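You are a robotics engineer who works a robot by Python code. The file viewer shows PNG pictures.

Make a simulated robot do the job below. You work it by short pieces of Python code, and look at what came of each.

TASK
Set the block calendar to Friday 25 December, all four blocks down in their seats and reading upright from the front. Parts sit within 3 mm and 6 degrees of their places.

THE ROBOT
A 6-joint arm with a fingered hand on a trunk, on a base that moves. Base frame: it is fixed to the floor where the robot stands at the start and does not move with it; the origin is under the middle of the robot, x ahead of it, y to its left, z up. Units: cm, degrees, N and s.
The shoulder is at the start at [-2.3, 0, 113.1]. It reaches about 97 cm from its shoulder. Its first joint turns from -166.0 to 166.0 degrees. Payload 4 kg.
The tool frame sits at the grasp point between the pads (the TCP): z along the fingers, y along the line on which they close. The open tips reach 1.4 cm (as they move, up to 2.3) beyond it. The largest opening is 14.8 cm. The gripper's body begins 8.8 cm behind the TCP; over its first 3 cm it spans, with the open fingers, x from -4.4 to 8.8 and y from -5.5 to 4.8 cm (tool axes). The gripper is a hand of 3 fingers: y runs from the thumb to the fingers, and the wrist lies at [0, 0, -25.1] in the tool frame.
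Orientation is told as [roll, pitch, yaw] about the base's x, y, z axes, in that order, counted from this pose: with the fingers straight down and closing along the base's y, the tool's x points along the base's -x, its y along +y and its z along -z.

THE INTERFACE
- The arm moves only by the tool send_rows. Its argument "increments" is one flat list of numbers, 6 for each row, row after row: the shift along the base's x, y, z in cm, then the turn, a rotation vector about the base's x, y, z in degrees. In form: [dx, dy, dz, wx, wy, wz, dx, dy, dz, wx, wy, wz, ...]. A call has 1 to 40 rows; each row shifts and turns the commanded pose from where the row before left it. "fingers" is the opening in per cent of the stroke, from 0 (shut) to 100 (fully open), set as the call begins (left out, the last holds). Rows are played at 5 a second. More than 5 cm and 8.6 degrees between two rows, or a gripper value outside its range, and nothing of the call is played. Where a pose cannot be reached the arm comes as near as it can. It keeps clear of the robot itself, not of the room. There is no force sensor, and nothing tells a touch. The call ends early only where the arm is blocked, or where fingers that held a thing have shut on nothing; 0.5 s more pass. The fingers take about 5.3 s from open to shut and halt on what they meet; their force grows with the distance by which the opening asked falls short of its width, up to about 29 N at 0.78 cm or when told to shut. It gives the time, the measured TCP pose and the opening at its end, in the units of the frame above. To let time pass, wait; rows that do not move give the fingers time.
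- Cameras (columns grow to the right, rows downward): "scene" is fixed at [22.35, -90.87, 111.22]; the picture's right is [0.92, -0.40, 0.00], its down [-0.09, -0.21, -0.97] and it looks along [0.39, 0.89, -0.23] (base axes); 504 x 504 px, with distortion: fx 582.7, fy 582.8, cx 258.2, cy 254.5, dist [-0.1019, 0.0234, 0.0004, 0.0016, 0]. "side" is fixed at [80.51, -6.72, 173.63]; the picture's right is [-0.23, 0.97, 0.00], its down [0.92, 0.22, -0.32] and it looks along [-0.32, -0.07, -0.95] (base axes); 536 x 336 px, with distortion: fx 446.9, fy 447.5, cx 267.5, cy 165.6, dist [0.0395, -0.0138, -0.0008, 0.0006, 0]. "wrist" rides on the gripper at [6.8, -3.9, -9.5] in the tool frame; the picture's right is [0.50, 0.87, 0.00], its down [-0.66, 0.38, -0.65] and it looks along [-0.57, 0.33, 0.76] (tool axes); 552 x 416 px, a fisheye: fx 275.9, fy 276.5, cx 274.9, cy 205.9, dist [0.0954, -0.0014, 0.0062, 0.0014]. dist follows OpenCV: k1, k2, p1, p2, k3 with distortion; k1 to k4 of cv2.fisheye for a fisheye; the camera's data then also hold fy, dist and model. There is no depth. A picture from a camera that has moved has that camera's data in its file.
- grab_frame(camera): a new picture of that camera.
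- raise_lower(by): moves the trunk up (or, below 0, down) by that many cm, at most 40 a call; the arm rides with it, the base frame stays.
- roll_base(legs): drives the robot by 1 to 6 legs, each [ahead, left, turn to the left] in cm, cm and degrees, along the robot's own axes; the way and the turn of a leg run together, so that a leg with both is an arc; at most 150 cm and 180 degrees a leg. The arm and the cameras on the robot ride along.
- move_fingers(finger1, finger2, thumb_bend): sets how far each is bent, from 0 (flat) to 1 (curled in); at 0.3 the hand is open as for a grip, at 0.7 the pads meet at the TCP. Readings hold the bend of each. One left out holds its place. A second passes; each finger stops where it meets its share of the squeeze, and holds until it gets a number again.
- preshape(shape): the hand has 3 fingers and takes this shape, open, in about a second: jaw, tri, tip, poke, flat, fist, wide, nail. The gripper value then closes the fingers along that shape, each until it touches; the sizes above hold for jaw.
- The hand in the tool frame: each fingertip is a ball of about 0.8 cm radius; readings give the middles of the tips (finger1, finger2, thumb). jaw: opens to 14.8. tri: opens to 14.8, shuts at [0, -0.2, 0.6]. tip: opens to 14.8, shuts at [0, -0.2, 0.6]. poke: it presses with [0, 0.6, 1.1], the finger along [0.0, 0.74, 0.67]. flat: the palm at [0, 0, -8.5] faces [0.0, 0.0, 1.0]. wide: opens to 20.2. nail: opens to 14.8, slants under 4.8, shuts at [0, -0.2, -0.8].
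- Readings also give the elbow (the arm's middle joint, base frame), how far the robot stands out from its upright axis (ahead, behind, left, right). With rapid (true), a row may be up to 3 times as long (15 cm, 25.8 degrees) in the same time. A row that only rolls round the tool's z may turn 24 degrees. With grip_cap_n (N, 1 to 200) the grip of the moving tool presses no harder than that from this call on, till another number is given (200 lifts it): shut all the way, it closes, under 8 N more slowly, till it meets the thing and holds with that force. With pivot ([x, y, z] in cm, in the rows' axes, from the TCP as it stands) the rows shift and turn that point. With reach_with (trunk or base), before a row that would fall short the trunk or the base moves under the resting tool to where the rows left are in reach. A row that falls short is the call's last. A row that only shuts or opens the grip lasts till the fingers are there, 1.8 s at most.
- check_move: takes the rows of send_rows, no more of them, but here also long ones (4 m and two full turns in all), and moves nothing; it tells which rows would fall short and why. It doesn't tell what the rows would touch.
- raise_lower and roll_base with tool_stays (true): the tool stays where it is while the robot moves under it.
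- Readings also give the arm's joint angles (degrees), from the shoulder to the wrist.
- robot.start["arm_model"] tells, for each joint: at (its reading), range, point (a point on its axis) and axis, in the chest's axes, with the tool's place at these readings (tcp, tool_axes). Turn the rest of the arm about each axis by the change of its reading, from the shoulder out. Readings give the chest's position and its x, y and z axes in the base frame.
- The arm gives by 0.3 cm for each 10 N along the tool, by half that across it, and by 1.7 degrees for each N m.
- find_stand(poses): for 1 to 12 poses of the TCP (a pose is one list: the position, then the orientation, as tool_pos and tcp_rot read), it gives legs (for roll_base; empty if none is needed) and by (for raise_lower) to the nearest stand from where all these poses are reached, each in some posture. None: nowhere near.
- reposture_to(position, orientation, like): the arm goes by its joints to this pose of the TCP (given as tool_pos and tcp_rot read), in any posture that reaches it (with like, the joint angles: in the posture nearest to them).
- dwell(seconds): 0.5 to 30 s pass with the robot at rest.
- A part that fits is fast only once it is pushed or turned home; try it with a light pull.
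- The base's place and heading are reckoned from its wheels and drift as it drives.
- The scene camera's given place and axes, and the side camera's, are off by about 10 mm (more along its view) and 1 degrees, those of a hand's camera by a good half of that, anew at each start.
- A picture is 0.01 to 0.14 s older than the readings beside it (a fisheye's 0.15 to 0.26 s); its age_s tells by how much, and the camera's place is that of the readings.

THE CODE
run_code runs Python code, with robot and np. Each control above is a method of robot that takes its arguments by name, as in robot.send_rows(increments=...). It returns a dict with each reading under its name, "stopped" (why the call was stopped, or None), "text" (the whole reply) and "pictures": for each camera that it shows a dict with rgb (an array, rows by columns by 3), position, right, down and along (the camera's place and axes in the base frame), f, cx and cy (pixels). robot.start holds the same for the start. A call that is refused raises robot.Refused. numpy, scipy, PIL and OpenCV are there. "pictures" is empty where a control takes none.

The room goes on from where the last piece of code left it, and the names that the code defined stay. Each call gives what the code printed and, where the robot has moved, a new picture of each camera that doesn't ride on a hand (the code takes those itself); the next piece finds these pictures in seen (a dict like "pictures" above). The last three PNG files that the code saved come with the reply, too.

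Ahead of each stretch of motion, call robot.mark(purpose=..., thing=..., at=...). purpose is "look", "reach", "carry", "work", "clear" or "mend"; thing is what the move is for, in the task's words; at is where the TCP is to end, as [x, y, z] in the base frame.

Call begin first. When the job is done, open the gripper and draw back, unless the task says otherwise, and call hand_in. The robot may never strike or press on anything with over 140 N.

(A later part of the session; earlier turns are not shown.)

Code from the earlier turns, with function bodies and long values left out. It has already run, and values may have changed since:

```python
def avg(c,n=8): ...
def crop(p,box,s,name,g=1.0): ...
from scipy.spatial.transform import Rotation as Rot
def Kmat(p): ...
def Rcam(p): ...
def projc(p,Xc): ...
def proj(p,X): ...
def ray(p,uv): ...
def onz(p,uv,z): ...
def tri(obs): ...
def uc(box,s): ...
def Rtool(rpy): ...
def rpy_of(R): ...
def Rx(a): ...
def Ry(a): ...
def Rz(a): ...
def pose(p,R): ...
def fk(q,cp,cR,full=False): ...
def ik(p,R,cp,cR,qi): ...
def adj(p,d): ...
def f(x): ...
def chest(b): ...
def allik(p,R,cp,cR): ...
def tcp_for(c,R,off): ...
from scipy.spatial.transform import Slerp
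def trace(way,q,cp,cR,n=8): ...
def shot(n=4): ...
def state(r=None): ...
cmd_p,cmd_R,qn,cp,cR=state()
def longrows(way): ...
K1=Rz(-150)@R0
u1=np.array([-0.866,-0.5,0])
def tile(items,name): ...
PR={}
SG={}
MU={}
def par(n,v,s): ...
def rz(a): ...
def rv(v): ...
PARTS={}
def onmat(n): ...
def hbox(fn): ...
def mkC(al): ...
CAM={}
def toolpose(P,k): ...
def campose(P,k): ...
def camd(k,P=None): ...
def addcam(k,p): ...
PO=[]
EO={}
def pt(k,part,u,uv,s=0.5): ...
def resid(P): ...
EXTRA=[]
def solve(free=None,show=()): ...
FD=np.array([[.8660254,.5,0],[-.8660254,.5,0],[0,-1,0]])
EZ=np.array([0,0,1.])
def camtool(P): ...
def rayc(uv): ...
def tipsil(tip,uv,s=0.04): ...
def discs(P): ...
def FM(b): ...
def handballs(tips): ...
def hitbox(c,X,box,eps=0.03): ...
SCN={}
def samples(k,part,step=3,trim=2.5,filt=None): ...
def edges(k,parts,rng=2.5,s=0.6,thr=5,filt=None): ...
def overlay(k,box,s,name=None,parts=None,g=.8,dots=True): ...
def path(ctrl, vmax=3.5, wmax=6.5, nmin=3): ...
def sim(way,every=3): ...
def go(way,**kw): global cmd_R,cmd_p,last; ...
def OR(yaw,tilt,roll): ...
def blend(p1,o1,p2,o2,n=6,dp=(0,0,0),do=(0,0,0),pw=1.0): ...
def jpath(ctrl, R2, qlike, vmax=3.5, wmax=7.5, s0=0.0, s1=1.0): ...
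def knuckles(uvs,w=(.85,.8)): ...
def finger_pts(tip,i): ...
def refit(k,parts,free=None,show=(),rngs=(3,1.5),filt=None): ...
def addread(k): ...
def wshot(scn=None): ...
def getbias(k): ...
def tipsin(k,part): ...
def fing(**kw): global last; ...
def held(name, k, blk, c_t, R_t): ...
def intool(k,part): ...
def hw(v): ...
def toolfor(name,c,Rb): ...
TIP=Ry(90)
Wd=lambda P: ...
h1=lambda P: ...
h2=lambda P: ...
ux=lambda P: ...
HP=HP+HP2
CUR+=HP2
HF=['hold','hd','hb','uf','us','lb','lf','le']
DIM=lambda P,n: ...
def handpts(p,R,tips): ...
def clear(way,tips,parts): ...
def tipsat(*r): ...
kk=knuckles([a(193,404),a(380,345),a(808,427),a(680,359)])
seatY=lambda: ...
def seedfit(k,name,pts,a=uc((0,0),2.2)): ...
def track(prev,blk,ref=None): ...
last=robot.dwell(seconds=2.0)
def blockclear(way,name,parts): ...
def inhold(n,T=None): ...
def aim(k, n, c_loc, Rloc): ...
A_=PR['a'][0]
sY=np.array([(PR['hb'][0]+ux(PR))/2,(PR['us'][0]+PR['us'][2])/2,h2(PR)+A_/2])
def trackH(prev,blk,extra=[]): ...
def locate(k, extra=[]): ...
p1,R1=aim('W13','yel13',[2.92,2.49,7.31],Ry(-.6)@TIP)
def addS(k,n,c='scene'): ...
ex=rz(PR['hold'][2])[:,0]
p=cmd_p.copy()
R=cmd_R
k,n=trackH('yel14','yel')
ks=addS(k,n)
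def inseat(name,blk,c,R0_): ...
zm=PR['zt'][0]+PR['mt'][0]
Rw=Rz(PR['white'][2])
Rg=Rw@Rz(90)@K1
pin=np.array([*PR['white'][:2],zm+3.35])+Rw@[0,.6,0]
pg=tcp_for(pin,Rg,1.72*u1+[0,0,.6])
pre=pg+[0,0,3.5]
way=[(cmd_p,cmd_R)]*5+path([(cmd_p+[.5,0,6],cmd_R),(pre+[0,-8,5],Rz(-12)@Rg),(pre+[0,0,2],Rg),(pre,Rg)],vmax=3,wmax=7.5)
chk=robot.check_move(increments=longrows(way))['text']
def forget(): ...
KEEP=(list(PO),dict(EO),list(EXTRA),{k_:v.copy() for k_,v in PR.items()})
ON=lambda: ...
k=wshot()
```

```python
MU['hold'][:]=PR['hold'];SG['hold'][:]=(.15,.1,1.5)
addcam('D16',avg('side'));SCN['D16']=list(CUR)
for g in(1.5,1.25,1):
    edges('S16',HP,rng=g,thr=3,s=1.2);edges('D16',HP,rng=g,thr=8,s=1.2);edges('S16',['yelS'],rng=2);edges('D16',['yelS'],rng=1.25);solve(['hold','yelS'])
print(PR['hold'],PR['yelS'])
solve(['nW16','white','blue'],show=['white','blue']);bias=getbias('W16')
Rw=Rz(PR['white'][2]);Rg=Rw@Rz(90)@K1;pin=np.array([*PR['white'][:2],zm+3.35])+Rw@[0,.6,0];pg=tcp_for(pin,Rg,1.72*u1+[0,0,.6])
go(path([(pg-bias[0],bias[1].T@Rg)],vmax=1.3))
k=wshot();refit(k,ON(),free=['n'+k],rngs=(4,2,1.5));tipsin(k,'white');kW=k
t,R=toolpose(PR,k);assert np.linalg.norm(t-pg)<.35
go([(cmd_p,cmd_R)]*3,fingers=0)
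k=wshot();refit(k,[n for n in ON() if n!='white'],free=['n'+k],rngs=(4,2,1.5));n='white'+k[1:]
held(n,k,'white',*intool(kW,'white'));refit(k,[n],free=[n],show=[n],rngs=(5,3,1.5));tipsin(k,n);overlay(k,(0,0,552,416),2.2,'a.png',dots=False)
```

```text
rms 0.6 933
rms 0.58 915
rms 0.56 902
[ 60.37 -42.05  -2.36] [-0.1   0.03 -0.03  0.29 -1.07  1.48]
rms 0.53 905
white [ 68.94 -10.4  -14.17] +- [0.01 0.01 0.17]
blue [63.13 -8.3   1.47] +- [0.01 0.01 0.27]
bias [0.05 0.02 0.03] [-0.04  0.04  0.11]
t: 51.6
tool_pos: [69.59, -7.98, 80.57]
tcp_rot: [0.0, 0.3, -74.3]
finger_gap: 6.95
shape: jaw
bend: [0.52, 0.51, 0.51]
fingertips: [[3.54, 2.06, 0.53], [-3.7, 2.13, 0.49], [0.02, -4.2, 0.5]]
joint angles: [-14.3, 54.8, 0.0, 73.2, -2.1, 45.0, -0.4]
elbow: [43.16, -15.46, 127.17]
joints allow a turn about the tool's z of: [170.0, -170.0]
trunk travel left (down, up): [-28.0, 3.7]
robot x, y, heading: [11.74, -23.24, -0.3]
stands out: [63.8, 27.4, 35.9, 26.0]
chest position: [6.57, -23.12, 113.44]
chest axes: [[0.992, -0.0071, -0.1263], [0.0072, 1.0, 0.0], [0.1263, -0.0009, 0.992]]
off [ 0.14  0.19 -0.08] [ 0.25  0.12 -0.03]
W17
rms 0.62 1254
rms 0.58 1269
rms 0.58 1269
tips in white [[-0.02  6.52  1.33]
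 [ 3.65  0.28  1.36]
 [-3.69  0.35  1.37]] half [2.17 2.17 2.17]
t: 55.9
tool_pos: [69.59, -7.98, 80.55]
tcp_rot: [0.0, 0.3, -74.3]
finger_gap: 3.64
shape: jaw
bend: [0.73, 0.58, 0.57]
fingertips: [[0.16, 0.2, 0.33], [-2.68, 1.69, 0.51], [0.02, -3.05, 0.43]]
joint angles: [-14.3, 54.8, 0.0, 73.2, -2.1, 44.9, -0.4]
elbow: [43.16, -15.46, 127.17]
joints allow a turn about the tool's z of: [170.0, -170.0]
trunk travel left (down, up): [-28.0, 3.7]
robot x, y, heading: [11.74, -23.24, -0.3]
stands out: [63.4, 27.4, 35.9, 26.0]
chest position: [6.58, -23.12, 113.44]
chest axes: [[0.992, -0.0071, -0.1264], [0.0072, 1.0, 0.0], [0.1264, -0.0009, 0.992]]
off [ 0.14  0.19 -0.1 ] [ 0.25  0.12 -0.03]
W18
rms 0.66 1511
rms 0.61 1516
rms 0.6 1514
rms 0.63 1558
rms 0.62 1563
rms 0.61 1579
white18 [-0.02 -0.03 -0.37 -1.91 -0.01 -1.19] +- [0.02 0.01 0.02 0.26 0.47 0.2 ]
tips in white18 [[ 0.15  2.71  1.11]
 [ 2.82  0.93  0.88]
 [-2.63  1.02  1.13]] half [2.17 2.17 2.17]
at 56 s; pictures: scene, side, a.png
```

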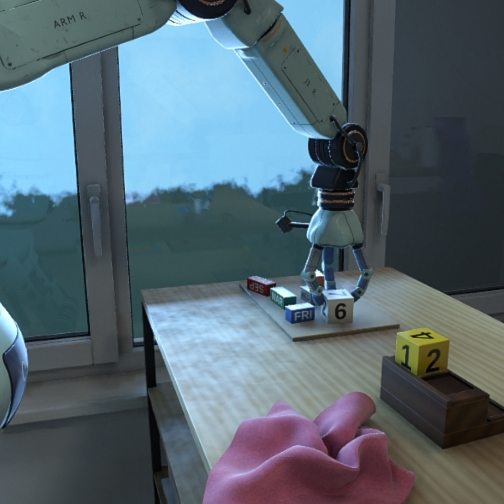

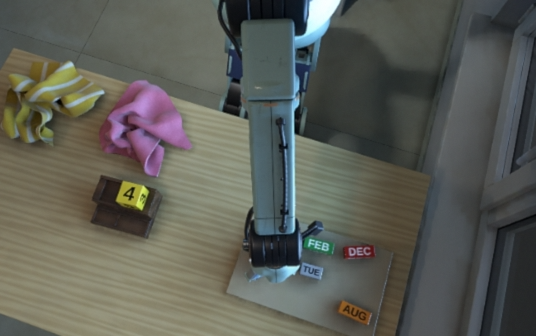

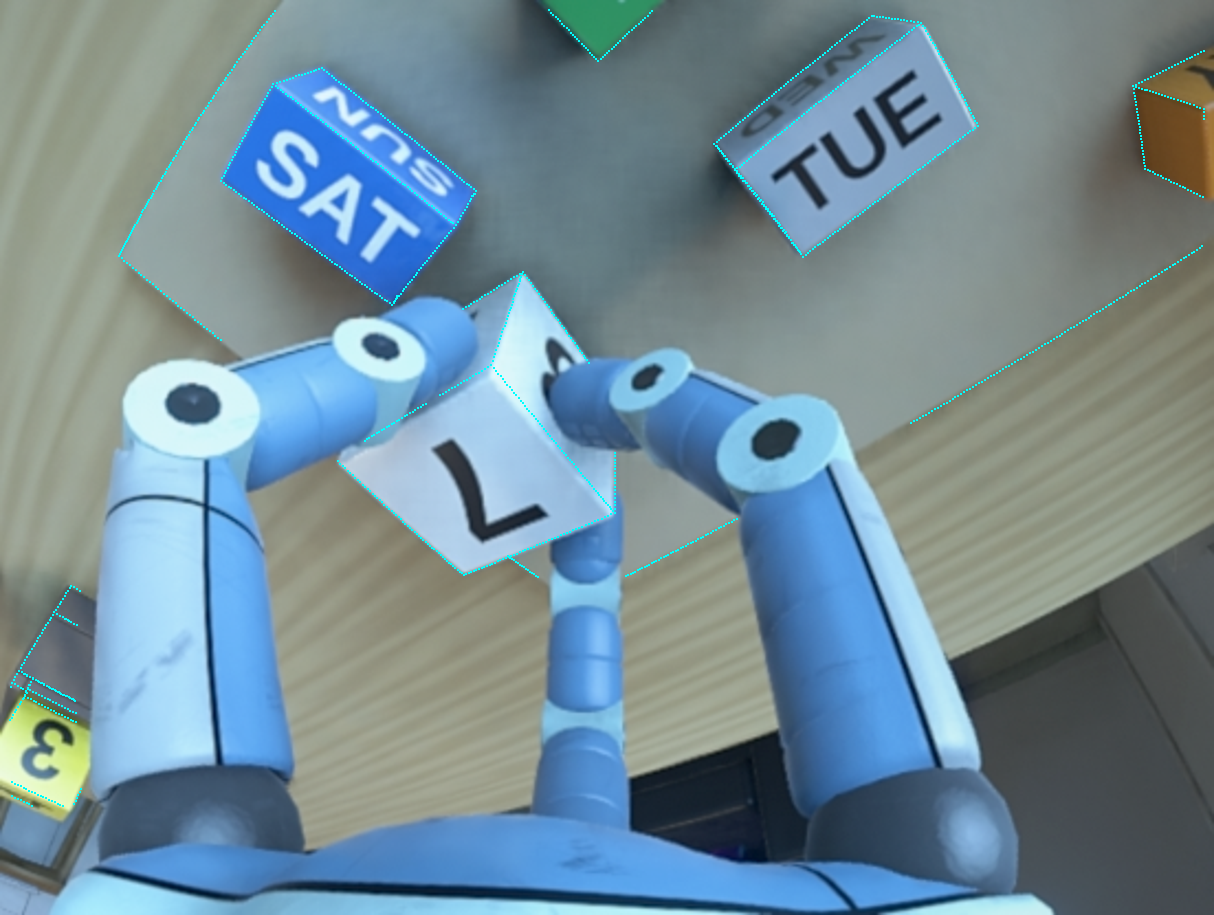

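```python
CUR.remove('white');sW=sY*[1,-1,1]
ph,Rh=toolfor(n,hw(sW+[0,-.3,1.6]),rz(PR['hold'][2])@Rz(180));print(ph)
sl=Slerp([0,1],Rot.from_matrix([cmd_R,Rh]));print(np.degrees(Rot.from_matrix(Rh@cmd_R.T).as_rotvec()));M=lambda t:sl(t).as_matrix()
way=path([(cmd_p+[0,0,4.5],M(0)),([68,-16,89],M(.3)),([65.5,-32,91],M(.68)),([ph[0],ph[1]-1,92],M(.97)),(ph+[0,-.7,4],Rh),(ph,Rh)],vmax=2.3,wmax=8);sim(way,5);clear(way,last['fingertips'],CUR);blockclear(way,n,CUR)
chk=robot.check_move(increments=longrows(way))['text'];assert chk.startswith('every'),chk
```

```text
[ 63.08 -47.41  86.27]
[   2.88    1.05 -169.34]
0 [69.45 -8.19 81.28] [-14.  54.  74.  -2.  45.  -0.] 0.0
5 [ 68.63 -12.59  87.31] [-10.  45.  80.  -1.  47.  24.] 0.0
10 [ 67.33 -20.31  89.45] [-3. 40. 86.  1. 46. 53.] 0.0
15 [ 65.83 -29.96  90.67] [ 7. 37. 90.  3. 45. 80.] 0.0
20 [ 64.19 -40.91  91.54] [ 19.  38.  88.   5.  47. 104.] 0.0
25 [ 63.08 -47.74  88.15] [ 25.  43.  85.   7.  45. 124.] 0.0
27 [ 63.08 -47.41  86.27] [ 25.  44.  85.   7.  43. 124.] 0.0
rows 28 max step [2. 2. 2. 0. 2. 6.] min|J5| 43.0 err 0.0
{'blue': (1.34, 'th')}
block {'blue': 1.61, 'mat': 0.79, 'hriser': 1.6, 'hback': 0.96, 'ufront': 1.31, 'uL': 1.07, 'uM': 1.16, 'yelS': 0.86}
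at 56 s; pictures: scene, side
```

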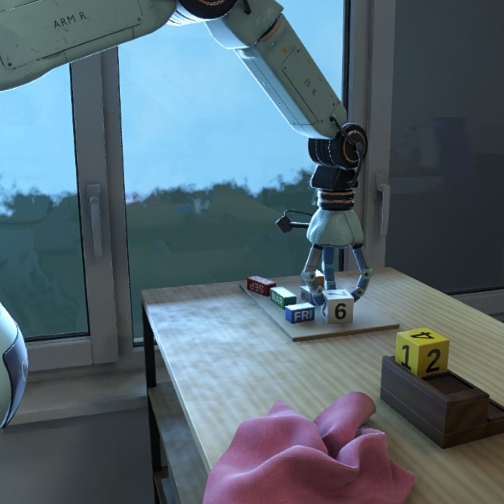

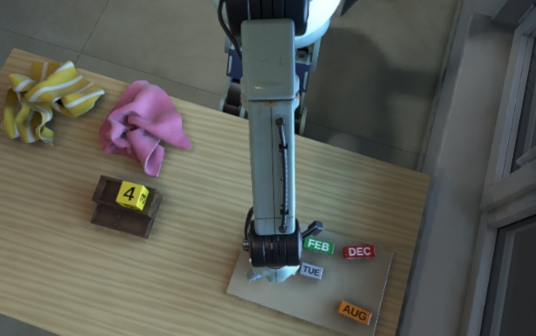

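```python
way=path([(cmd_p+[0,0,4.5],M(0)),([68,-16,89.5],M(.3)),([65.5,-32,92],M(.68)),([ph[0],ph[1]-1.5,93],M(.97)),(ph+[0,-1.1,4],Rh),(ph,Rh)],vmax=2.3,wmax=8);sim(way,0);blockclear(way,n,CUR)
robot.mark(purpose='carry',thing='day block with the 2',at=[float(v) for v in ph+[0,.3,-1.6]])
go(way);forget()
k,n=trackH(n,'white',['yelS']);ks=addS(k,n)
overlay(k,(0,0,552,416),2.2,'a.png',dots=False,g=.6);overlay(ks,(375,305,504,455),6,'b.png',g=.55,dots=False)
```

```text
rows 28 max step [2. 2. 2. 0. 2. 7.] min|J5| 43.0 err 0.0
block {'blue': 1.61, 'mat': 0.8, 'hriser': 1.6, 'hback': 0.96, 'ufront': 1.31, 'uL': 1.07, 'uM': 1.16, 'yelS': 0.86}
t: 62.0
tool_pos: [63.02, -47.49, 86.35]
tcp_rot: [-2.0, 0.2, 116.7]
finger_gap: 3.62
shape: jaw
bend: [0.72, 0.58, 0.57]
fingertips: [[0.25, 0.16, 0.44], [-2.66, 1.61, 0.49], [0.02, -3.05, 0.43]]
joint angles: [24.6, 44.5, 0.0, 85.1, 6.4, 42.6, 123.9]
elbow: [38.38, -35.35, 133.71]
joints allow a turn about the tool's z of: [40.0, -290.0]
trunk travel left (down, up): [-28.0, 3.7]
robot x, y, heading: [11.74, -23.24, -0.3]
stands out: [60.4, 27.4, 35.8, 30.7]
chest position: [6.58, -23.13, 113.44]
chest axes: [[0.992, -0.0071, -0.1264], [0.0072, 1.0, 0.0001], [0.1264, -0.001, 0.992]]
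off [-0.06 -0.08  0.08] [-0.13 -0.05  0.34]
W19
rms 0.82 107
rms 0.61 106
rms 0.54 103
white19 [-0.06 -0.08  0.03  0.38  3.08  1.57] +- [0.02 0.01 0.02 0.17 0.15 0.18]
rms 0.75 426
rms 0.67 398
nW19 [ 0.19 -0.18 -0.03 -0.16 -0.03 -0.1 ]
tips in white19 [[ 0.    2.91  0.92]
 [ 2.72  1.13  0.97]
 [-2.65  1.09  1.03]] half [2.17 2.17 2.17]
white19 in holder [ 2.91 -2.83  8.79] [-2.68 -1.56 -1.53]
rms 0.64 715
rms 0.62 712
white19 in holder [ 2.89 -2.8   8.81] [-2.68 -1.63 -1.78]
at 62 s; pictures: scene, side, a.png, b.png
```

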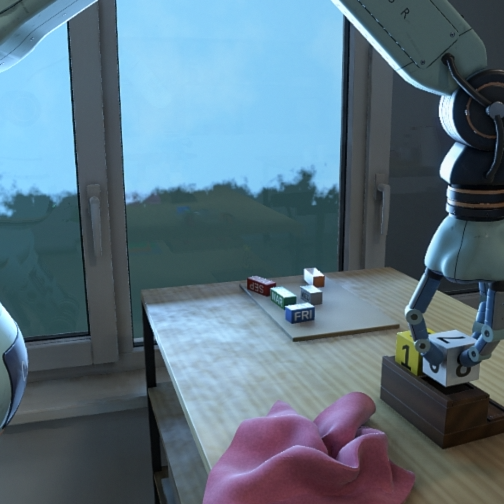

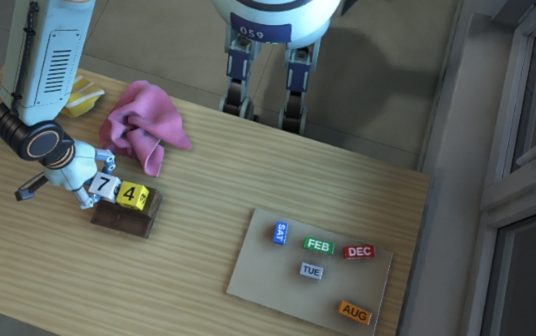

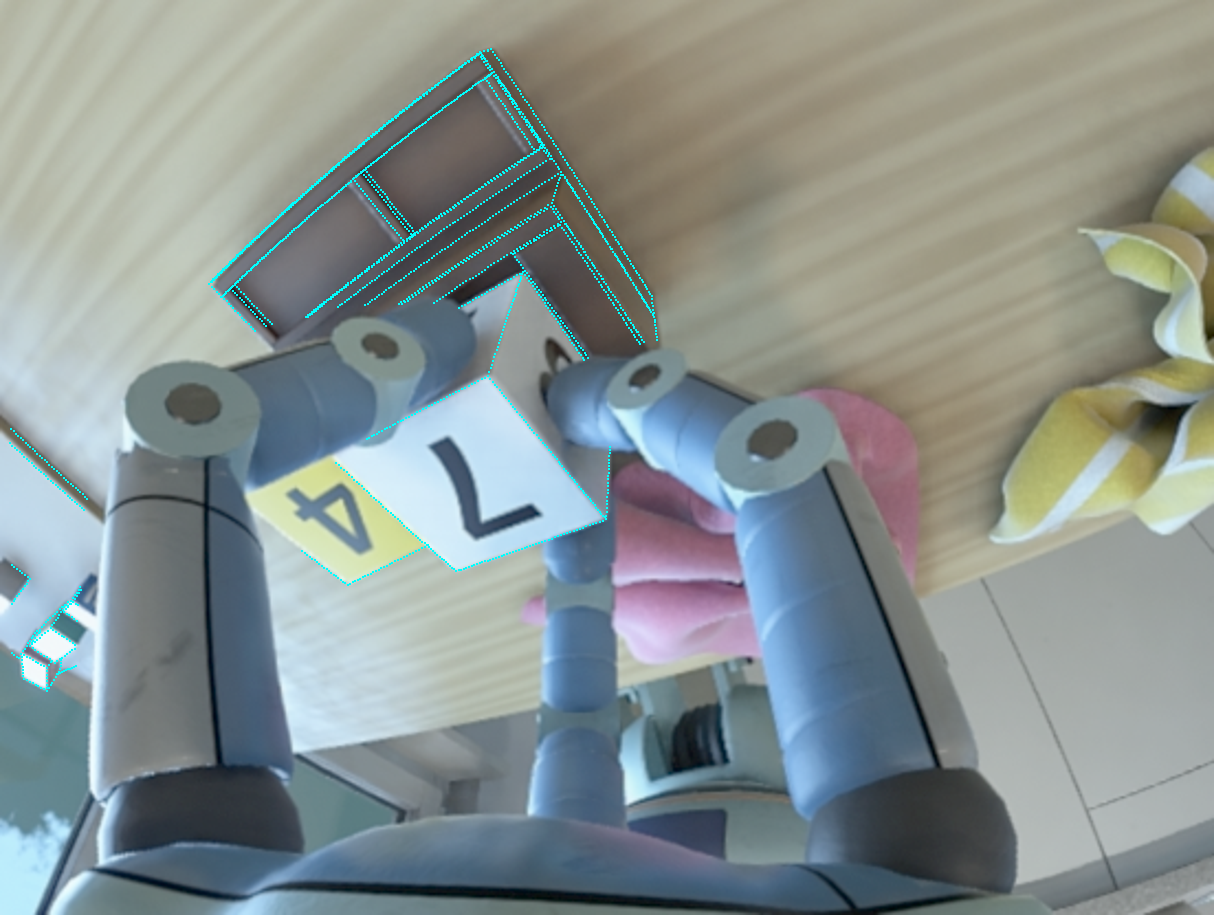

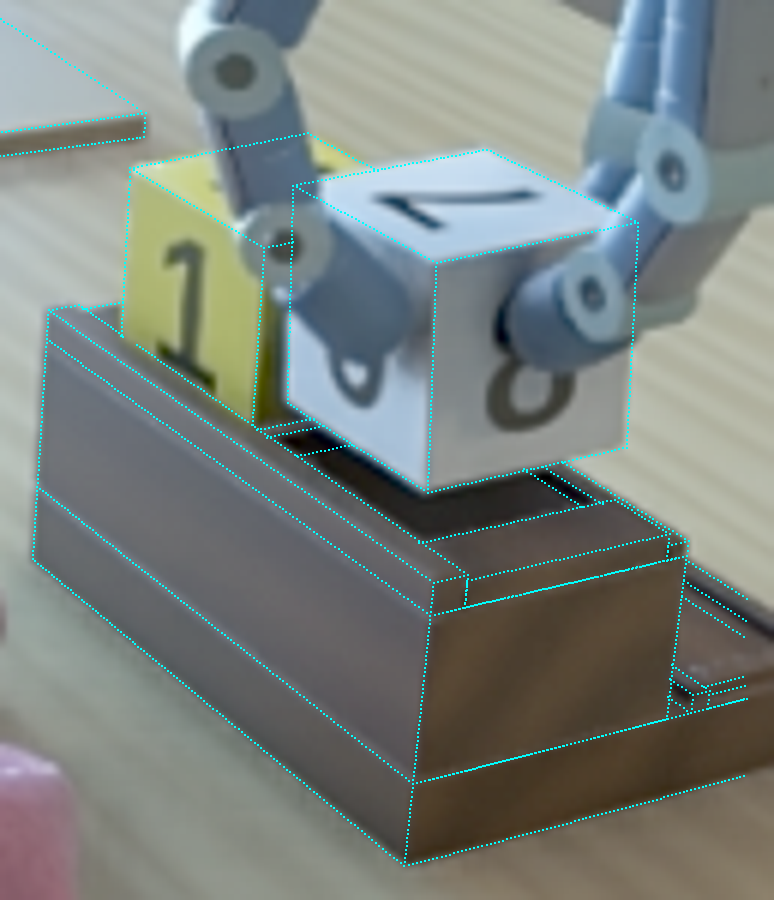

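```python
crop(CAM['W19'],(90,15,310,170),5.5,'a.png',.5)
```

```text
at 62 s; pictures: a.png
```

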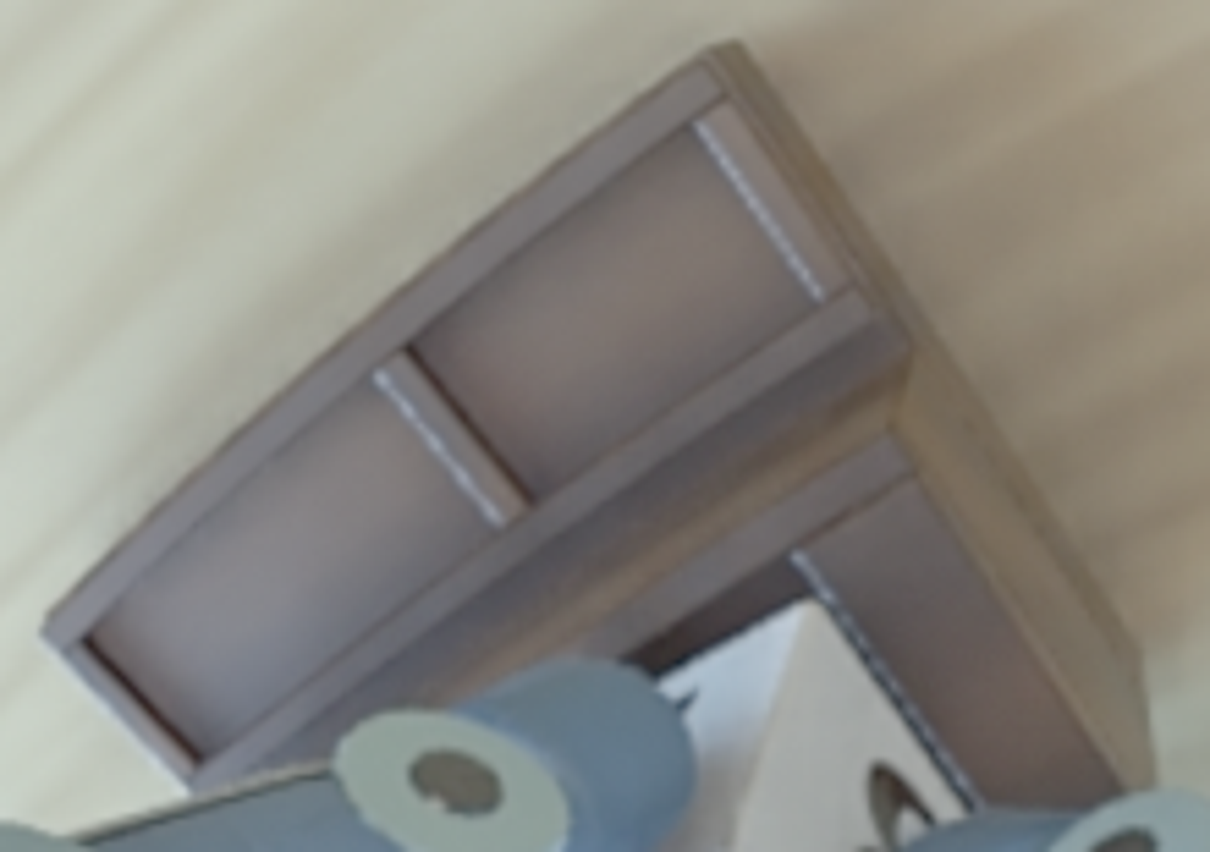

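```python
k='W19';a=uc((90,15),5.5)
for key in [x for x in EO if x[0]==k and x[1] in HP]: EO.pop(key)
for part,u,xy in [('hbase',(1,-1,-1),(738,38)),('lfront',(1,-1,1),(703,55)),('lfront',(-1,-1,1),(727,95)),('lL',(1,1,1),(691,124)),('lL',(-1,1,1),(821,305)),('lback',(1,-1,1),(857,286)),('lback',(-1,-1,1),(877,317)),('hriser',(1,-1,-1),(912,352)),('ufront',(1,-1,1),(890,433)),('uL',(1,-1,1),(918,478)),('uL',(1,1,1),(789,554)),
 ('lM',(1,1,1),(371,377)),('lM',(1,-1,1),(402,348)),('lM',(-1,1,1),(498,531)),('lM',(-1,-1,1),(529,510)),('lfront',(1,1,1),(41,630)),('lR',(1,-1,1),(79,644)),('lR',(-1,-1,1),(196,768)),('lR',(-1,-1,-1),(206,759)),('lR',(-1,1,1),(183,783)),('hbase',(-1,-1,-1),(1143,655))]: pt(k,part,u,a(*xy),.35)
for kk_ in['W5','W12']:
    SG['n'+kk_][:]=(.3,.3,.06,.12,.12,1);PO.extend([o for o in KEEP[0] if o[0]==kk_ and o[1] in HP and o[1]!='lL'])
    EO.update({x:(*v[:3],1.5) for x,v in KEEP[1].items() if x[0]==kk_ and x[1] in HP and x[1]!='lL'})
EO.pop(('S19','lL'),None);PR['le'][0]=5.7
FR=HF+['le2','nW12','nW5','nW19','white19','yelS'];SG['nW19'][:3]=.12
solve(FR);edges(k,HP,rng=.75,thr=1.5,s=1.5);solve(FR,show=FR);inhold('white19')
print('seat',(PR['hb'][0]+ux(PR))/2,(PR['us'][0]+PR['us'][2])/2,h2(PR)+A_/2,'size',ux(PR)-PR['hb'][0],PR['us'][0]-PR['us'][2])
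overlay(k,(90,15,310,170),5.5,'a.png',g=.5,dots=False)
```

```text
rms 0.53 1277
rms 0.5 1544
hold [ 60.33 -42.    -2.11] +- [0.03 0.03 0.11]
hd [ 9.9  12.58  1.68  5.69  5.06] +- [0.03 0.03 0.03 0.02 0.03]
hb [0.7  0.68] +- [0.03 0.03]
uf [0.47 0.26] +- [0.02 0.03]
us [4.81 0.5  0.19] +- [0.02 0.02 0.02]
lb [6.3  6.72 0.5 ] +- [0.03 0.02 0.04]
lf [9.25 9.86 0.33] +- [0.02 0.03 0.03]
le [ 5.72  0.36 -1.15 -0.76] +- [0.02 0.02 0.02 0.02]
le2 [5.74] +- [0.02]
nW12 [-0.15  0.38  0.1  -0.07 -0.05  0.59] +- [0.04 0.05 0.03 0.1  0.11 0.14]
nW5 [-0.    0.28 -0.04  0.02  0.02  0.55] +- [0.04 0.05 0.03 0.11 0.11 0.16]
nW19 [ 0.13 -0.15  0.02 -0.1  -0.13 -0.07] +- [0.03 0.03 0.02 0.08 0.09 0.09]
white19 [-0.07 -0.09  0.03  0.46  3.03  1.74] +- [0.01 0.01 0.02 0.15 0.14 0.16]
yelS [-0.11 -0.06 -0.    1.01 -0.09  1.53] +- [0.21 0.37 0.28 6.08 3.68 4.24]
white19 in holder [ 2.88 -2.85  8.84] [-2.52 -1.69 -1.91]
seat 2.9583370120936996 2.4986361243564237 7.226502873317695 size 4.515136578601419 4.626316842316313
at 62 s; pictures: a.png
```

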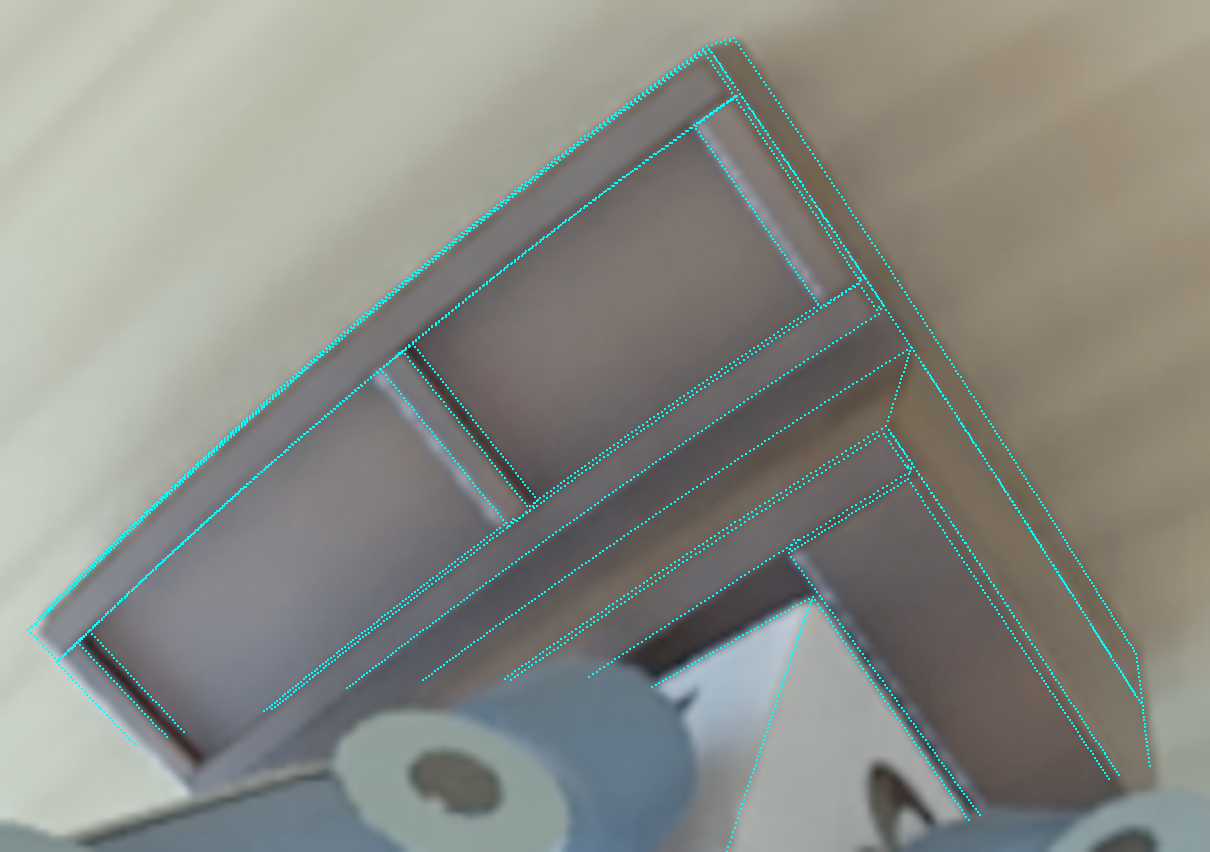

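```python
for n_ in HF+['le2']: MU[n_]=PR[n_].copy()
SG['hold'][:]=(.05,.05,.3)
sW=np.array([(PR['hb'][0]+ux(PR))/2,-(PR['us'][0]+PR['us'][2])/2,h2(PR)+A_/2])
p1,R1=aim('W19','white19',sW+[0,0,.8],Rz(180))
go(path([(p1,R1)],vmax=.6,wmax=2.5));forget()
k,n=trackH('white19','white');ks=addS(k,n);print(sW)
overlay(k,(90,15,330,280),4,'a.png',dots=False,g=.6);overlay(ks,(375,305,504,455),6,'b.png',g=.55,dots=False)
```

```text
t: 63.3
tool_pos: [63.27, -47.09, 85.33]
tcp_rot: [-1.8, -2.9, 118.5]
finger_gap: 3.62
shape: jaw
bend: [0.72, 0.58, 0.57]
fingertips: [[0.25, 0.16, 0.44], [-2.66, 1.61, 0.49], [0.02, -3.05, 0.43]]
joint angles: [24.9, 47.0, 0.0, 81.7, 8.6, 46.3, 120.4]
elbow: [39.62, -36.19, 132.35]
joints allow a turn about the tool's z of: [50.0, -290.0]
trunk travel left (down, up): [-28.0, 3.7]
robot x, y, heading: [11.74, -23.24, -0.3]
stands out: [61.2, 27.4, 35.8, 30.7]
chest position: [6.58, -23.12, 113.44]
chest axes: [[0.992, -0.0071, -0.1264], [0.0072, 1.0, 0.0], [0.1264, -0.0009, 0.992]]
off [-0.03  0.04 -0.02] [-0.07 -0.    0.2 ]
W20
rms 0.66 106
rms 0.54 105
rms 0.47 103
white20 [ 0.02  0.   -0.01 -0.12  0.19 -0.12] +- [0.02 0.01 0.02 0.17 0.15 0.17]
rms 0.58 464
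rms 0.52 445
nW20 [-0.05 -0.11 -0.1   0.03 -0.04  0.03]
tips in white20 [[ 0.01  2.9   0.9 ]
 [ 2.73  1.12  0.97]
 [-2.65  1.08  1.02]] half [2.17 2.17 2.17]
white20 in holder [ 3.05 -2.39  7.91] [ 0.04 -0.05  0.04]
rms 0.52 747
rms 0.51 744
white20 in holder [ 3.05 -2.38  7.95] [ 0.06  0.04 -0.07]
[ 2.96 -2.5   7.23]
at 63 s; pictures: scene, side, a.png, b.png
```

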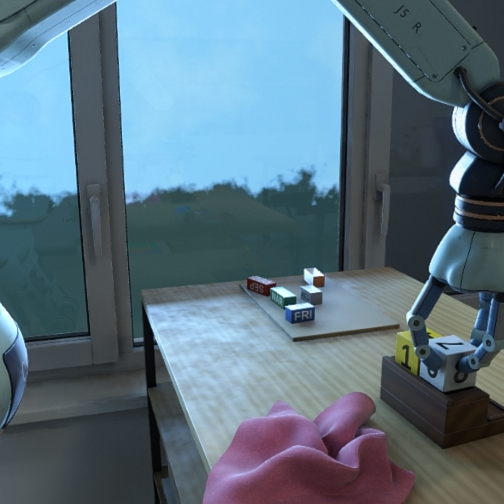

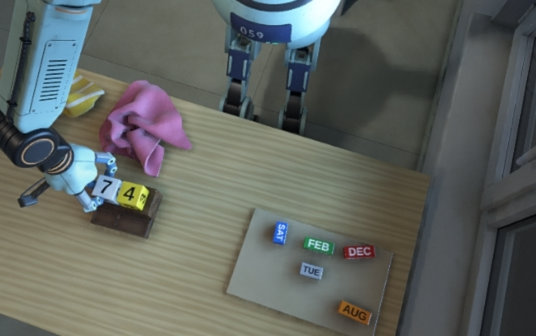

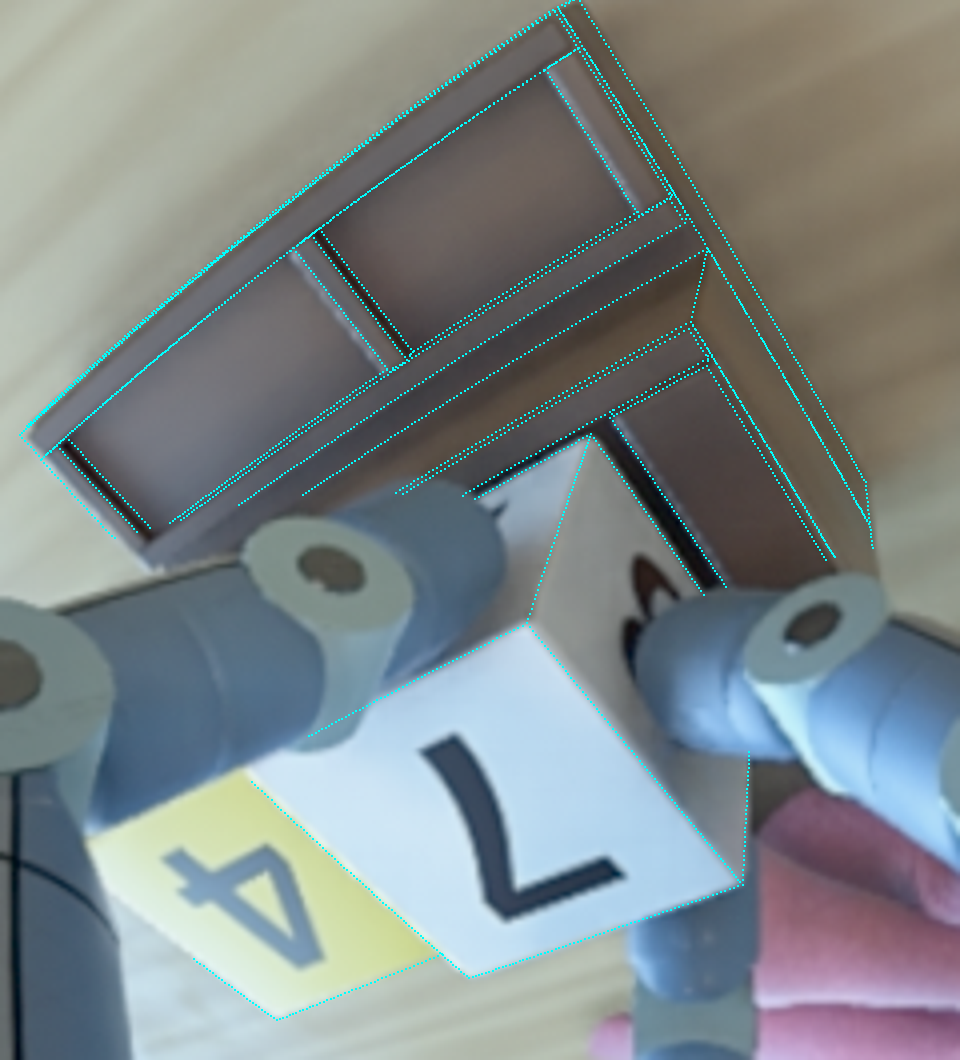

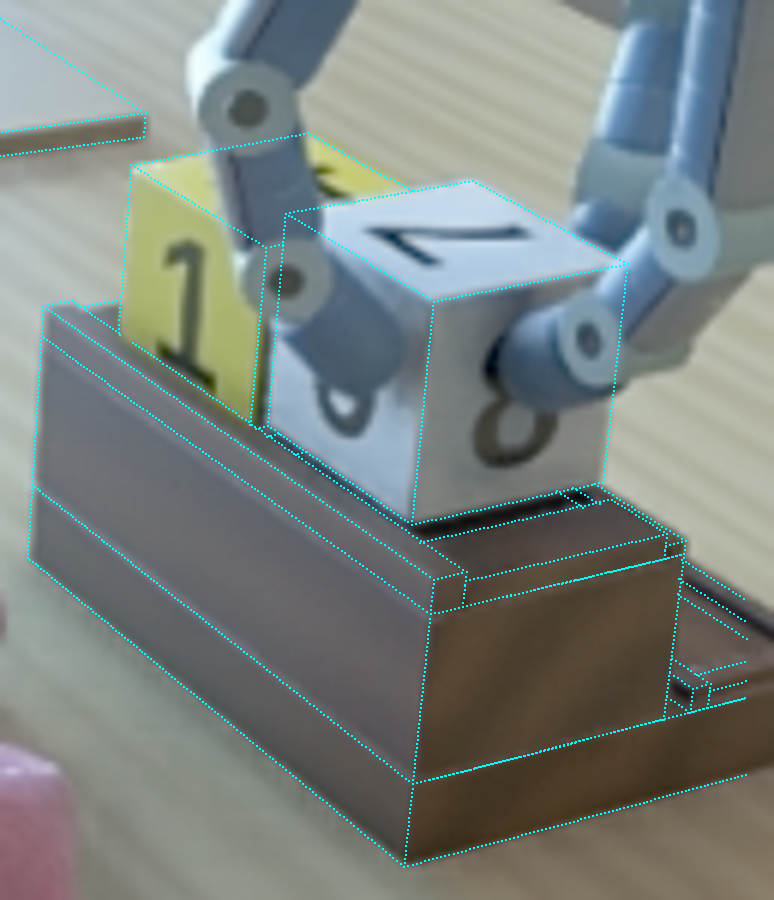

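```python
ex=rz(PR['hold'][2])[:,0];ey=rz(PR['hold'][2])[:,1];p=cmd_p.copy();R=cmd_R
go([(p+ex*-.11+ey*-.13+EZ*dz,R) for dz in [-.03,-.15,-.35,-.55,-.7]]);forget()
k,n=trackH('white20','white');ks=addS(k,n);print(sW)
overlay(k,(90,15,330,280),4,'a.png',dots=False,g=.6);overlay(ks,(375,305,504,455),6,'b.png',g=.55,dots=False)
```

```text
t: 64.6
tool_pos: [63.24, -47.23, 84.58]
tcp_rot: [-1.8, -2.9, 118.5]
finger_gap: 3.62
shape: jaw
bend: [0.72, 0.58, 0.57]
fingertips: [[0.25, 0.16, 0.44], [-2.66, 1.61, 0.49], [0.02, -3.05, 0.43]]
joint angles: [25.0, 47.9, 0.0, 81.4, 8.7, 45.7, 120.2]
elbow: [39.65, -36.41, 131.65]
joints allow a turn about the tool's z of: [50.0, -290.0]
trunk travel left (down, up): [-28.0, 3.7]
robot x, y, heading: [11.74, -23.24, -0.3]
stands out: [61.1, 27.4, 35.8, 30.9]
chest position: [6.58, -23.12, 113.44]
chest axes: [[0.992, -0.0071, -0.1264], [0.0072, 1.0, 0.0], [0.1264, -0.0009, 0.992]]
off [ 0.05  0.03 -0.07] [-0.07 -0.    0.2 ]
W21
rms 0.65 106
rms 0.57 104
rms 0.54 104
white21 [ 0.03  0.01 -0.02 -0.29  0.22 -0.18] +- [0.02 0.01 0.02 0.17 0.16 0.17]
rms 0.64 448
rms 0.55 437
nW21 [ 0.01 -0.08 -0.02  0.1  -0.09  0.04]
tips in white21 [[ 0.02  2.88  0.87]
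 [ 2.74  1.1   0.94]
 [-2.64  1.07  1.01]] half [2.17 2.17 2.17]
white21 in holder [ 3.   -2.58  7.27] [-0.12  0.06  0.17]
rms 0.53 716
rms 0.52 714
white21 in holder [ 2.97 -2.55  7.23] [-0.    0.04  0.19]
[ 2.96 -2.5   7.23]
at 65 s; pictures: scene, side, a.png, b.png
```

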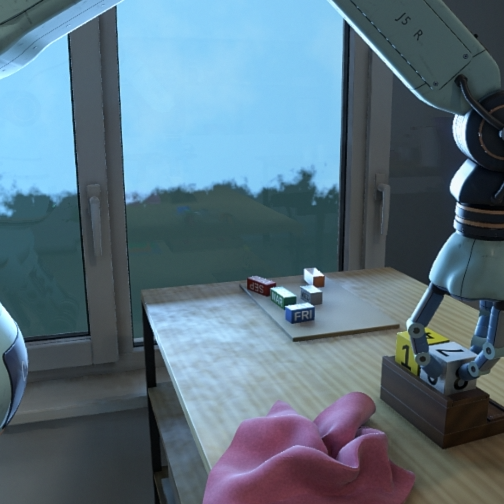

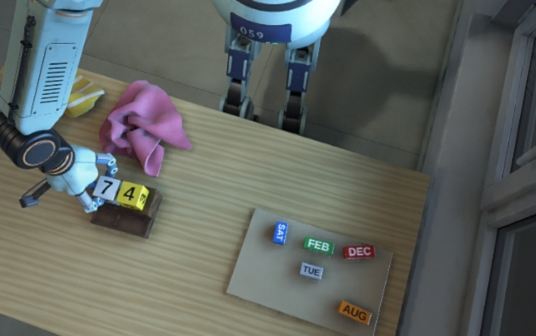

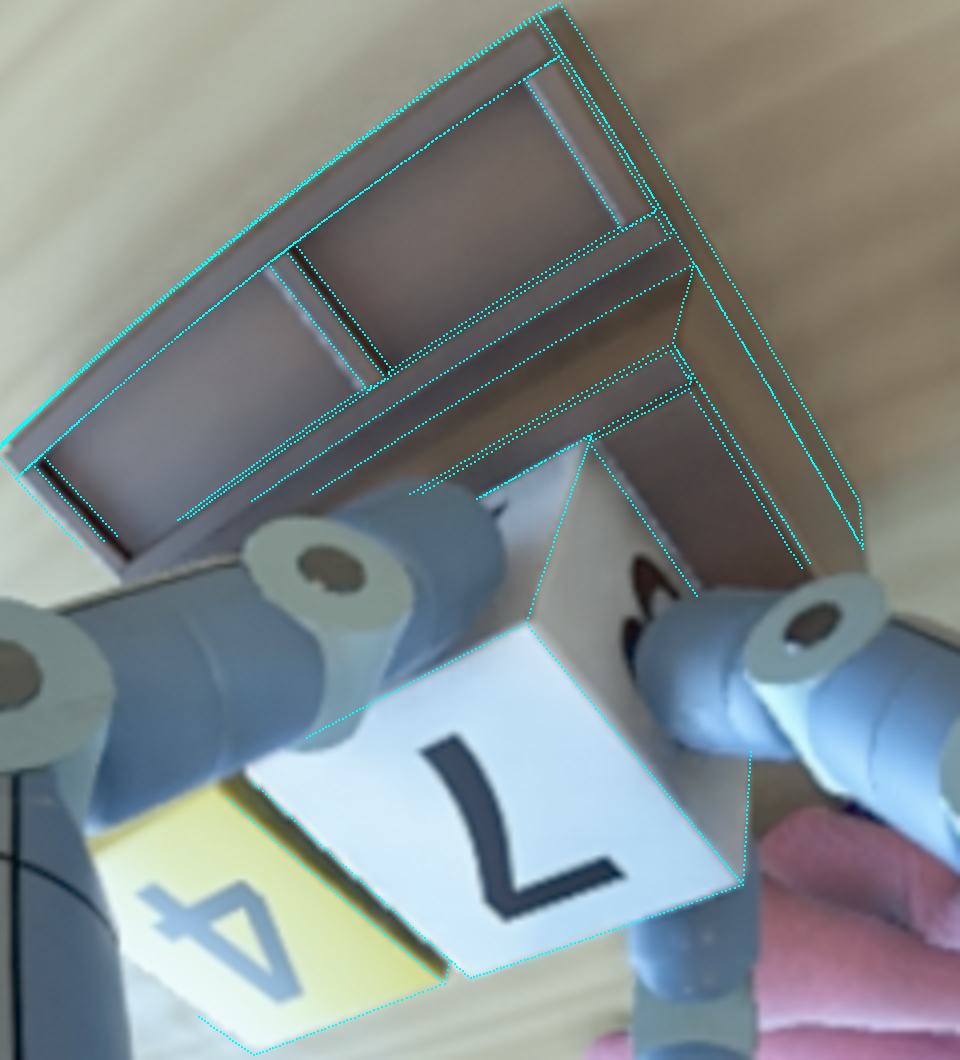

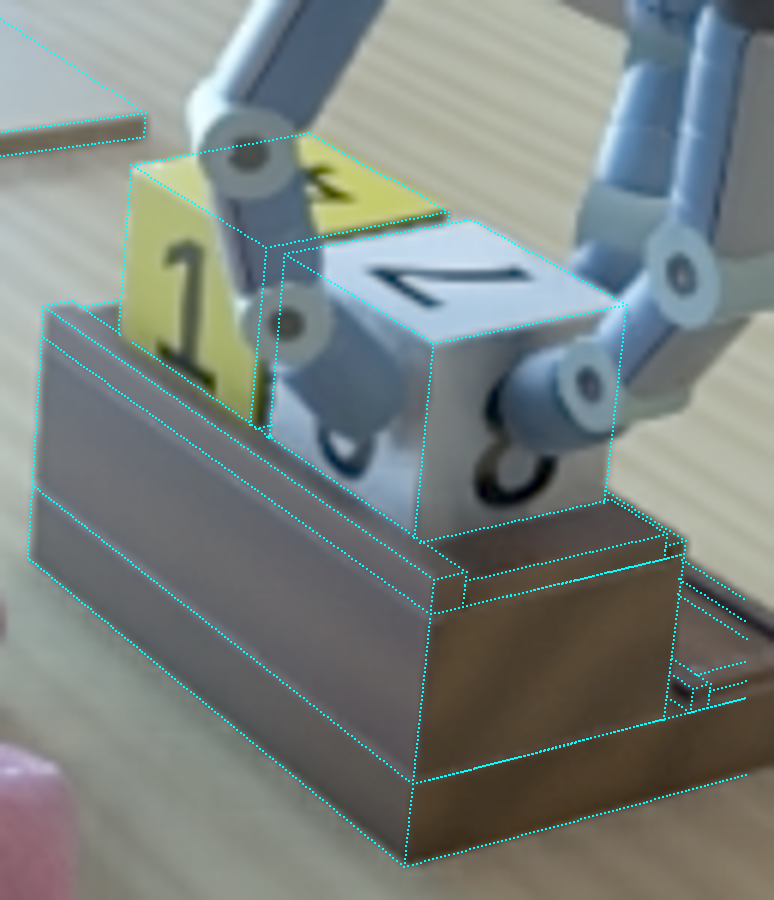

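```python
t,R=toolpose(PR,'W19');cS=camd('S19');a=uc((375,305),6);nl=np.array([.5,.866,0])
for xy,w in [((234,73),.85),((288,247),.8)]:
    c=R.T@(cS['position']-t);d=R.T@ray(cS,a(*xy))[0];X=c+d*(w*np.sign(c@nl)-c@nl)/(d@nl);print('f2',X@FD[1],X[2])
print(kk)
inseat('whiteS','white',sW,Rz(180));CUR.append('whiteS')
def sd(X,n):
    c,Rb,h=PARTS[n](PR);q=np.abs((X-c)@Rb)-h;return np.linalg.norm(np.maximum(q,0),axis=1)+np.minimum(q.max(1),0)
cr,Rr,hr=PARTS['redB'](PR);res=[]
for ro in [4.8,5.0]:
  B0=handpts(np.zeros(3),np.eye(3),tipsat(ro))
  for dy in [0,-3,-6,-9]:
    for roll in [0,-4]:
      for px in [-.1,-.35]:
        for py in [0,.2,.35]:
            Rg=Rr@Rz(dy)@Rx(roll)@Ry(-76)@K1;pg=tcp_for(cr+Rr@[px,py,.25],Rg,2.22*u1+[0,0,.55]);X=B0[:,:3]@Rg.T+pg
            ct_=(np.array(tipsat(4.45))[1:]@Rg.T+pg-cr)@Rr
            res.append([ro,dy,roll,px,py,(sd(X,'green')-B0[:,3]).min(),(sd(X,'redB')-B0[:,3]).min(),(sd(X,'mat')-B0[:,3]).min(),*ct_[:,[0,2]].ravel()])
res=np.array(res);print(res[np.argsort(-np.minimum(res[:,5],res[:,6]+.1))][:14]);print(res[res[:,1]==0][np.argsort(-res[res[:,1]==0][:,5])][:4])
```

```text
f2 5.794757706435449 -4.219549387317823
f2 4.699263140911889 -1.0001507262257938
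[[ 5.84 -4.31]
 [ 4.05 -1.44]
 [ 4.22 -3.91]
 [ 2.68 -0.93]]
[[ 5.   -9.   -4.   -0.35  0.35  0.17  0.07 -0.03 -0.9   0.5   0.3  -0.04]
 [ 5.   -9.    0.   -0.35  0.35  0.17  0.06  0.28 -0.91  0.23  0.3   0.23]
 [ 4.8  -9.   -4.   -0.35  0.2   0.14  0.05  0.05 -0.9   0.5   0.3  -0.04]
 [ 4.8  -9.    0.   -0.35  0.2   0.14  0.05  0.34 -0.91  0.23  0.3   0.23]
 [ 5.   -9.    0.   -0.1   0.35  0.12  0.06  0.28 -0.66  0.23  0.55  0.23]
 [ 5.   -9.   -4.   -0.1   0.35  0.11  0.07 -0.04 -0.65  0.5   0.55 -0.04]
 [ 4.8  -9.   -4.   -0.1   0.2   0.09  0.05  0.04 -0.65  0.5   0.55 -0.04]
 [ 4.8  -9.    0.   -0.1   0.2   0.09  0.05  0.34 -0.66  0.23  0.55  0.23]
 [ 5.   -9.    0.   -0.35  0.2   0.03  0.21  0.28 -0.91  0.23  0.3   0.23]
 [ 4.8  -6.   -4.   -0.1   0.35  0.07 -0.07  0.05 -0.45  0.5   0.35 -0.04]
 [ 4.8  -6.   -4.   -0.35  0.35  0.14 -0.07  0.07 -0.7   0.5   0.1  -0.04]
 [ 5.   -9.   -4.   -0.35  0.2   0.03  0.22 -0.03 -0.9   0.5   0.3  -0.04]
 [ 5.   -6.    0.   -0.35  0.35  0.03  0.09  0.28 -0.71  0.23  0.1   0.23]
 [ 4.8  -6.    0.   -0.1   0.35  0.07 -0.08  0.34 -0.46  0.23  0.35  0.23]]
[[ 4.8   0.   -4.   -0.35  0.35 -0.21 -0.05  0.09 -0.3   0.5  -0.3  -0.04]
 [ 4.8   0.    0.   -0.35  0.35 -0.21 -0.05  0.34 -0.3   0.23 -0.3   0.23]
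 [ 4.8   0.   -4.   -0.1   0.35 -0.32 -0.05  0.07 -0.05  0.5  -0.05 -0.04]
 [ 4.8   0.    0.   -0.1   0.35 -0.32 -0.05  0.34 -0.05  0.23 -0.05  0.23]]
at 65 s; pictures: none, as the robot has not moved
```

```python
FTT={8.2:[6.58,-4.72,7.8,-1.59],5.44:[6.69,-4.8,5.75,-1.55],5.02:[6.58,-4.69,5.45,-1.53],4.12:[6.32,-4.55,4.89,-1.55],3.13:[5.84,-4.31,4.05,-1.44],.8:[4.3,-4,2.3,-1.2]}
FTF={8.2:[6.6,-4.74,7.74,-1.56],5.36:[6.51,-4.67,6.34,-1.3],5.0:[6.43,-4.63,6.12,-1.25],4.19:[6.15,-4.46,5.53,-1.14],3.1:[5.8,-4.22,4.7,-1.],.9:[4.22,-3.91,2.68,-.93]}
def finger_pts(tip,i):
    T=FTT if i==2 else FTF;r=np.dot(tip,FD[i]);rs=sorted(T);A=np.array([T[x] for x in rs]);v=[np.interp(r,rs,A[:,j]) for j in range(4)]
    return [FD[i]*3.7+EZ*-8.5,FD[i]*v[0]+EZ*v[1],FD[i]*v[2]+EZ*v[3],np.array(tip)]
for tl,dy,z in [(45,0,.7),(35,0,.7),(25,0,.7),(35,-8,.7),(45,-10,.7)]:
    Rg=Rr@Rz(dy)@Ry(-tl)@K1;pg=tcp_for(cr+Rr@[0,-4.15,z],Rg,tipsat(5.0)[1]);print(tl,dy);clear([(pg,Rg)],tipsat(5.0),CUR)
for s_ in [.8,1.1,1.4]:
    Rg=Rr@Ry(-76)@K1;pg=tcp_for(cr+[-.15*s_,s_,0]+Rr@[-.1,0,.15],Rg,2.22*u1+[0,0,.55]);clear([(pg,Rg)],tipsat(5.0),['green','mat'])
```

```text
45 0
{'green': (-0.52, 'f2'), 'mat': (1.04, 'th'), 'redB': (0.29, 'f2'), 'table': (1.74, 'th')}
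35 0
{'green': (-0.29, 'f2'), 'mat': (1.04, 'th'), 'redB': (0.29, 'f2'), 'table': (1.74, 'th')}
25 0
{'green': (-0.12, 'f2'), 'mat': (1.04, 'th'), 'redB': (0.29, 'f2'), 'table': (1.74, 'th')}
35 -8
{'green': (-0.2, 'f2'), 'mat': (1.04, 'th'), 'redB': (0.29, 'f2'), 'table': (1.74, 'th')}
45 -10
{'green': (-0.4, 'f2'), 'mat': (1.04, 'th'), 'redB': (0.29, 'f2'), 'table': (1.74, 'th')}
{'green': (-0.31, 'f2'), 'mat': (-0.02, 'f2'), 'table': (0.68, 'f2')}
{'green': (-0.02, 'f2'), 'mat': (-0.02, 'f2'), 'table': (0.68, 'f2')}
{'green': (0.28, 'f2'), 'mat': (-0.02, 'f2'), 'table': (0.68, 'f2')}
at 65 s; pictures: none, as the robot has not moved
```

```python
res=[];B0=handpts(np.zeros(3),np.eye(3),tipsat(5.0))
for tl in [35,45,55,65,76]:
  for dy in [-20,-28,-36,-44]:
    for y in [-4.1,-4.2,-4.3]:
      for z in [.5,.7]:
        Rg=Rr@Rz(dy)@Ry(-tl)@K1;pg=tcp_for(cr+Rr@[0,y,z],Rg,tipsat(5.0)[1]);X=B0[:,:3]@Rg.T+pg
        res.append([tl,dy,y,z]+[(sd(X,n_)-B0[:,3]).min() for n_ in['green','redB','mat']])
res=np.array(res)
for tl in [35,45,55,65,76]:
    r_=res[res[:,0]==tl];print(r_[np.argsort(-r_[:,4:].min(1))][:3])
_,_,qn,cp,cR=state()
Rg=Rr@Rz(-36)@Ry(-45)@K1;print([q.round() for q in allik(tcp_for(cr+Rr@[0,-4.2,.7],Rg,tipsat(5.0)[1]),Rg,cp,cR)])
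```

```text
[[ 35.   -36.    -4.2    0.7    0.28   0.22   1.04]
 [ 35.   -36.    -4.3    0.7    0.2    0.32   1.04]
 [ 35.   -36.    -4.2    0.5    0.21   0.19   0.84]]
[[ 45.   -36.    -4.3    0.7    0.16   0.23   1.04]
 [ 45.   -36.    -4.2    0.7    0.25   0.13   1.04]
 [ 45.   -28.    -4.1    0.7    0.12   0.2    1.04]]
[[ 55.   -36.    -4.3    0.7    0.16   0.18   1.04]
 [ 55.   -36.    -4.3    0.5    0.16   0.18   0.84]
 [ 55.   -28.    -4.1    0.7    0.11   0.16   1.04]]
[[ 65.   -36.    -4.3    0.7    0.19   0.16   1.04]
 [ 65.   -36.    -4.3    0.5    0.19   0.16   0.84]
 [ 65.   -28.    -4.1    0.5    0.14   0.14   0.84]]
[[ 76.   -36.    -4.3    0.7    0.2    0.16   0.82]
 [ 76.   -36.    -4.3    0.5    0.2    0.16   0.62]
 [ 76.   -28.    -4.1    0.5    0.14   0.14   0.62]]
[array([ -42.,   58.,   87.,  -88.,   43., -164.]), array([-42.,  58.,  87.,  92., -43.,  16.])]
at 65 s; pictures: none, as the robot has not moved
```

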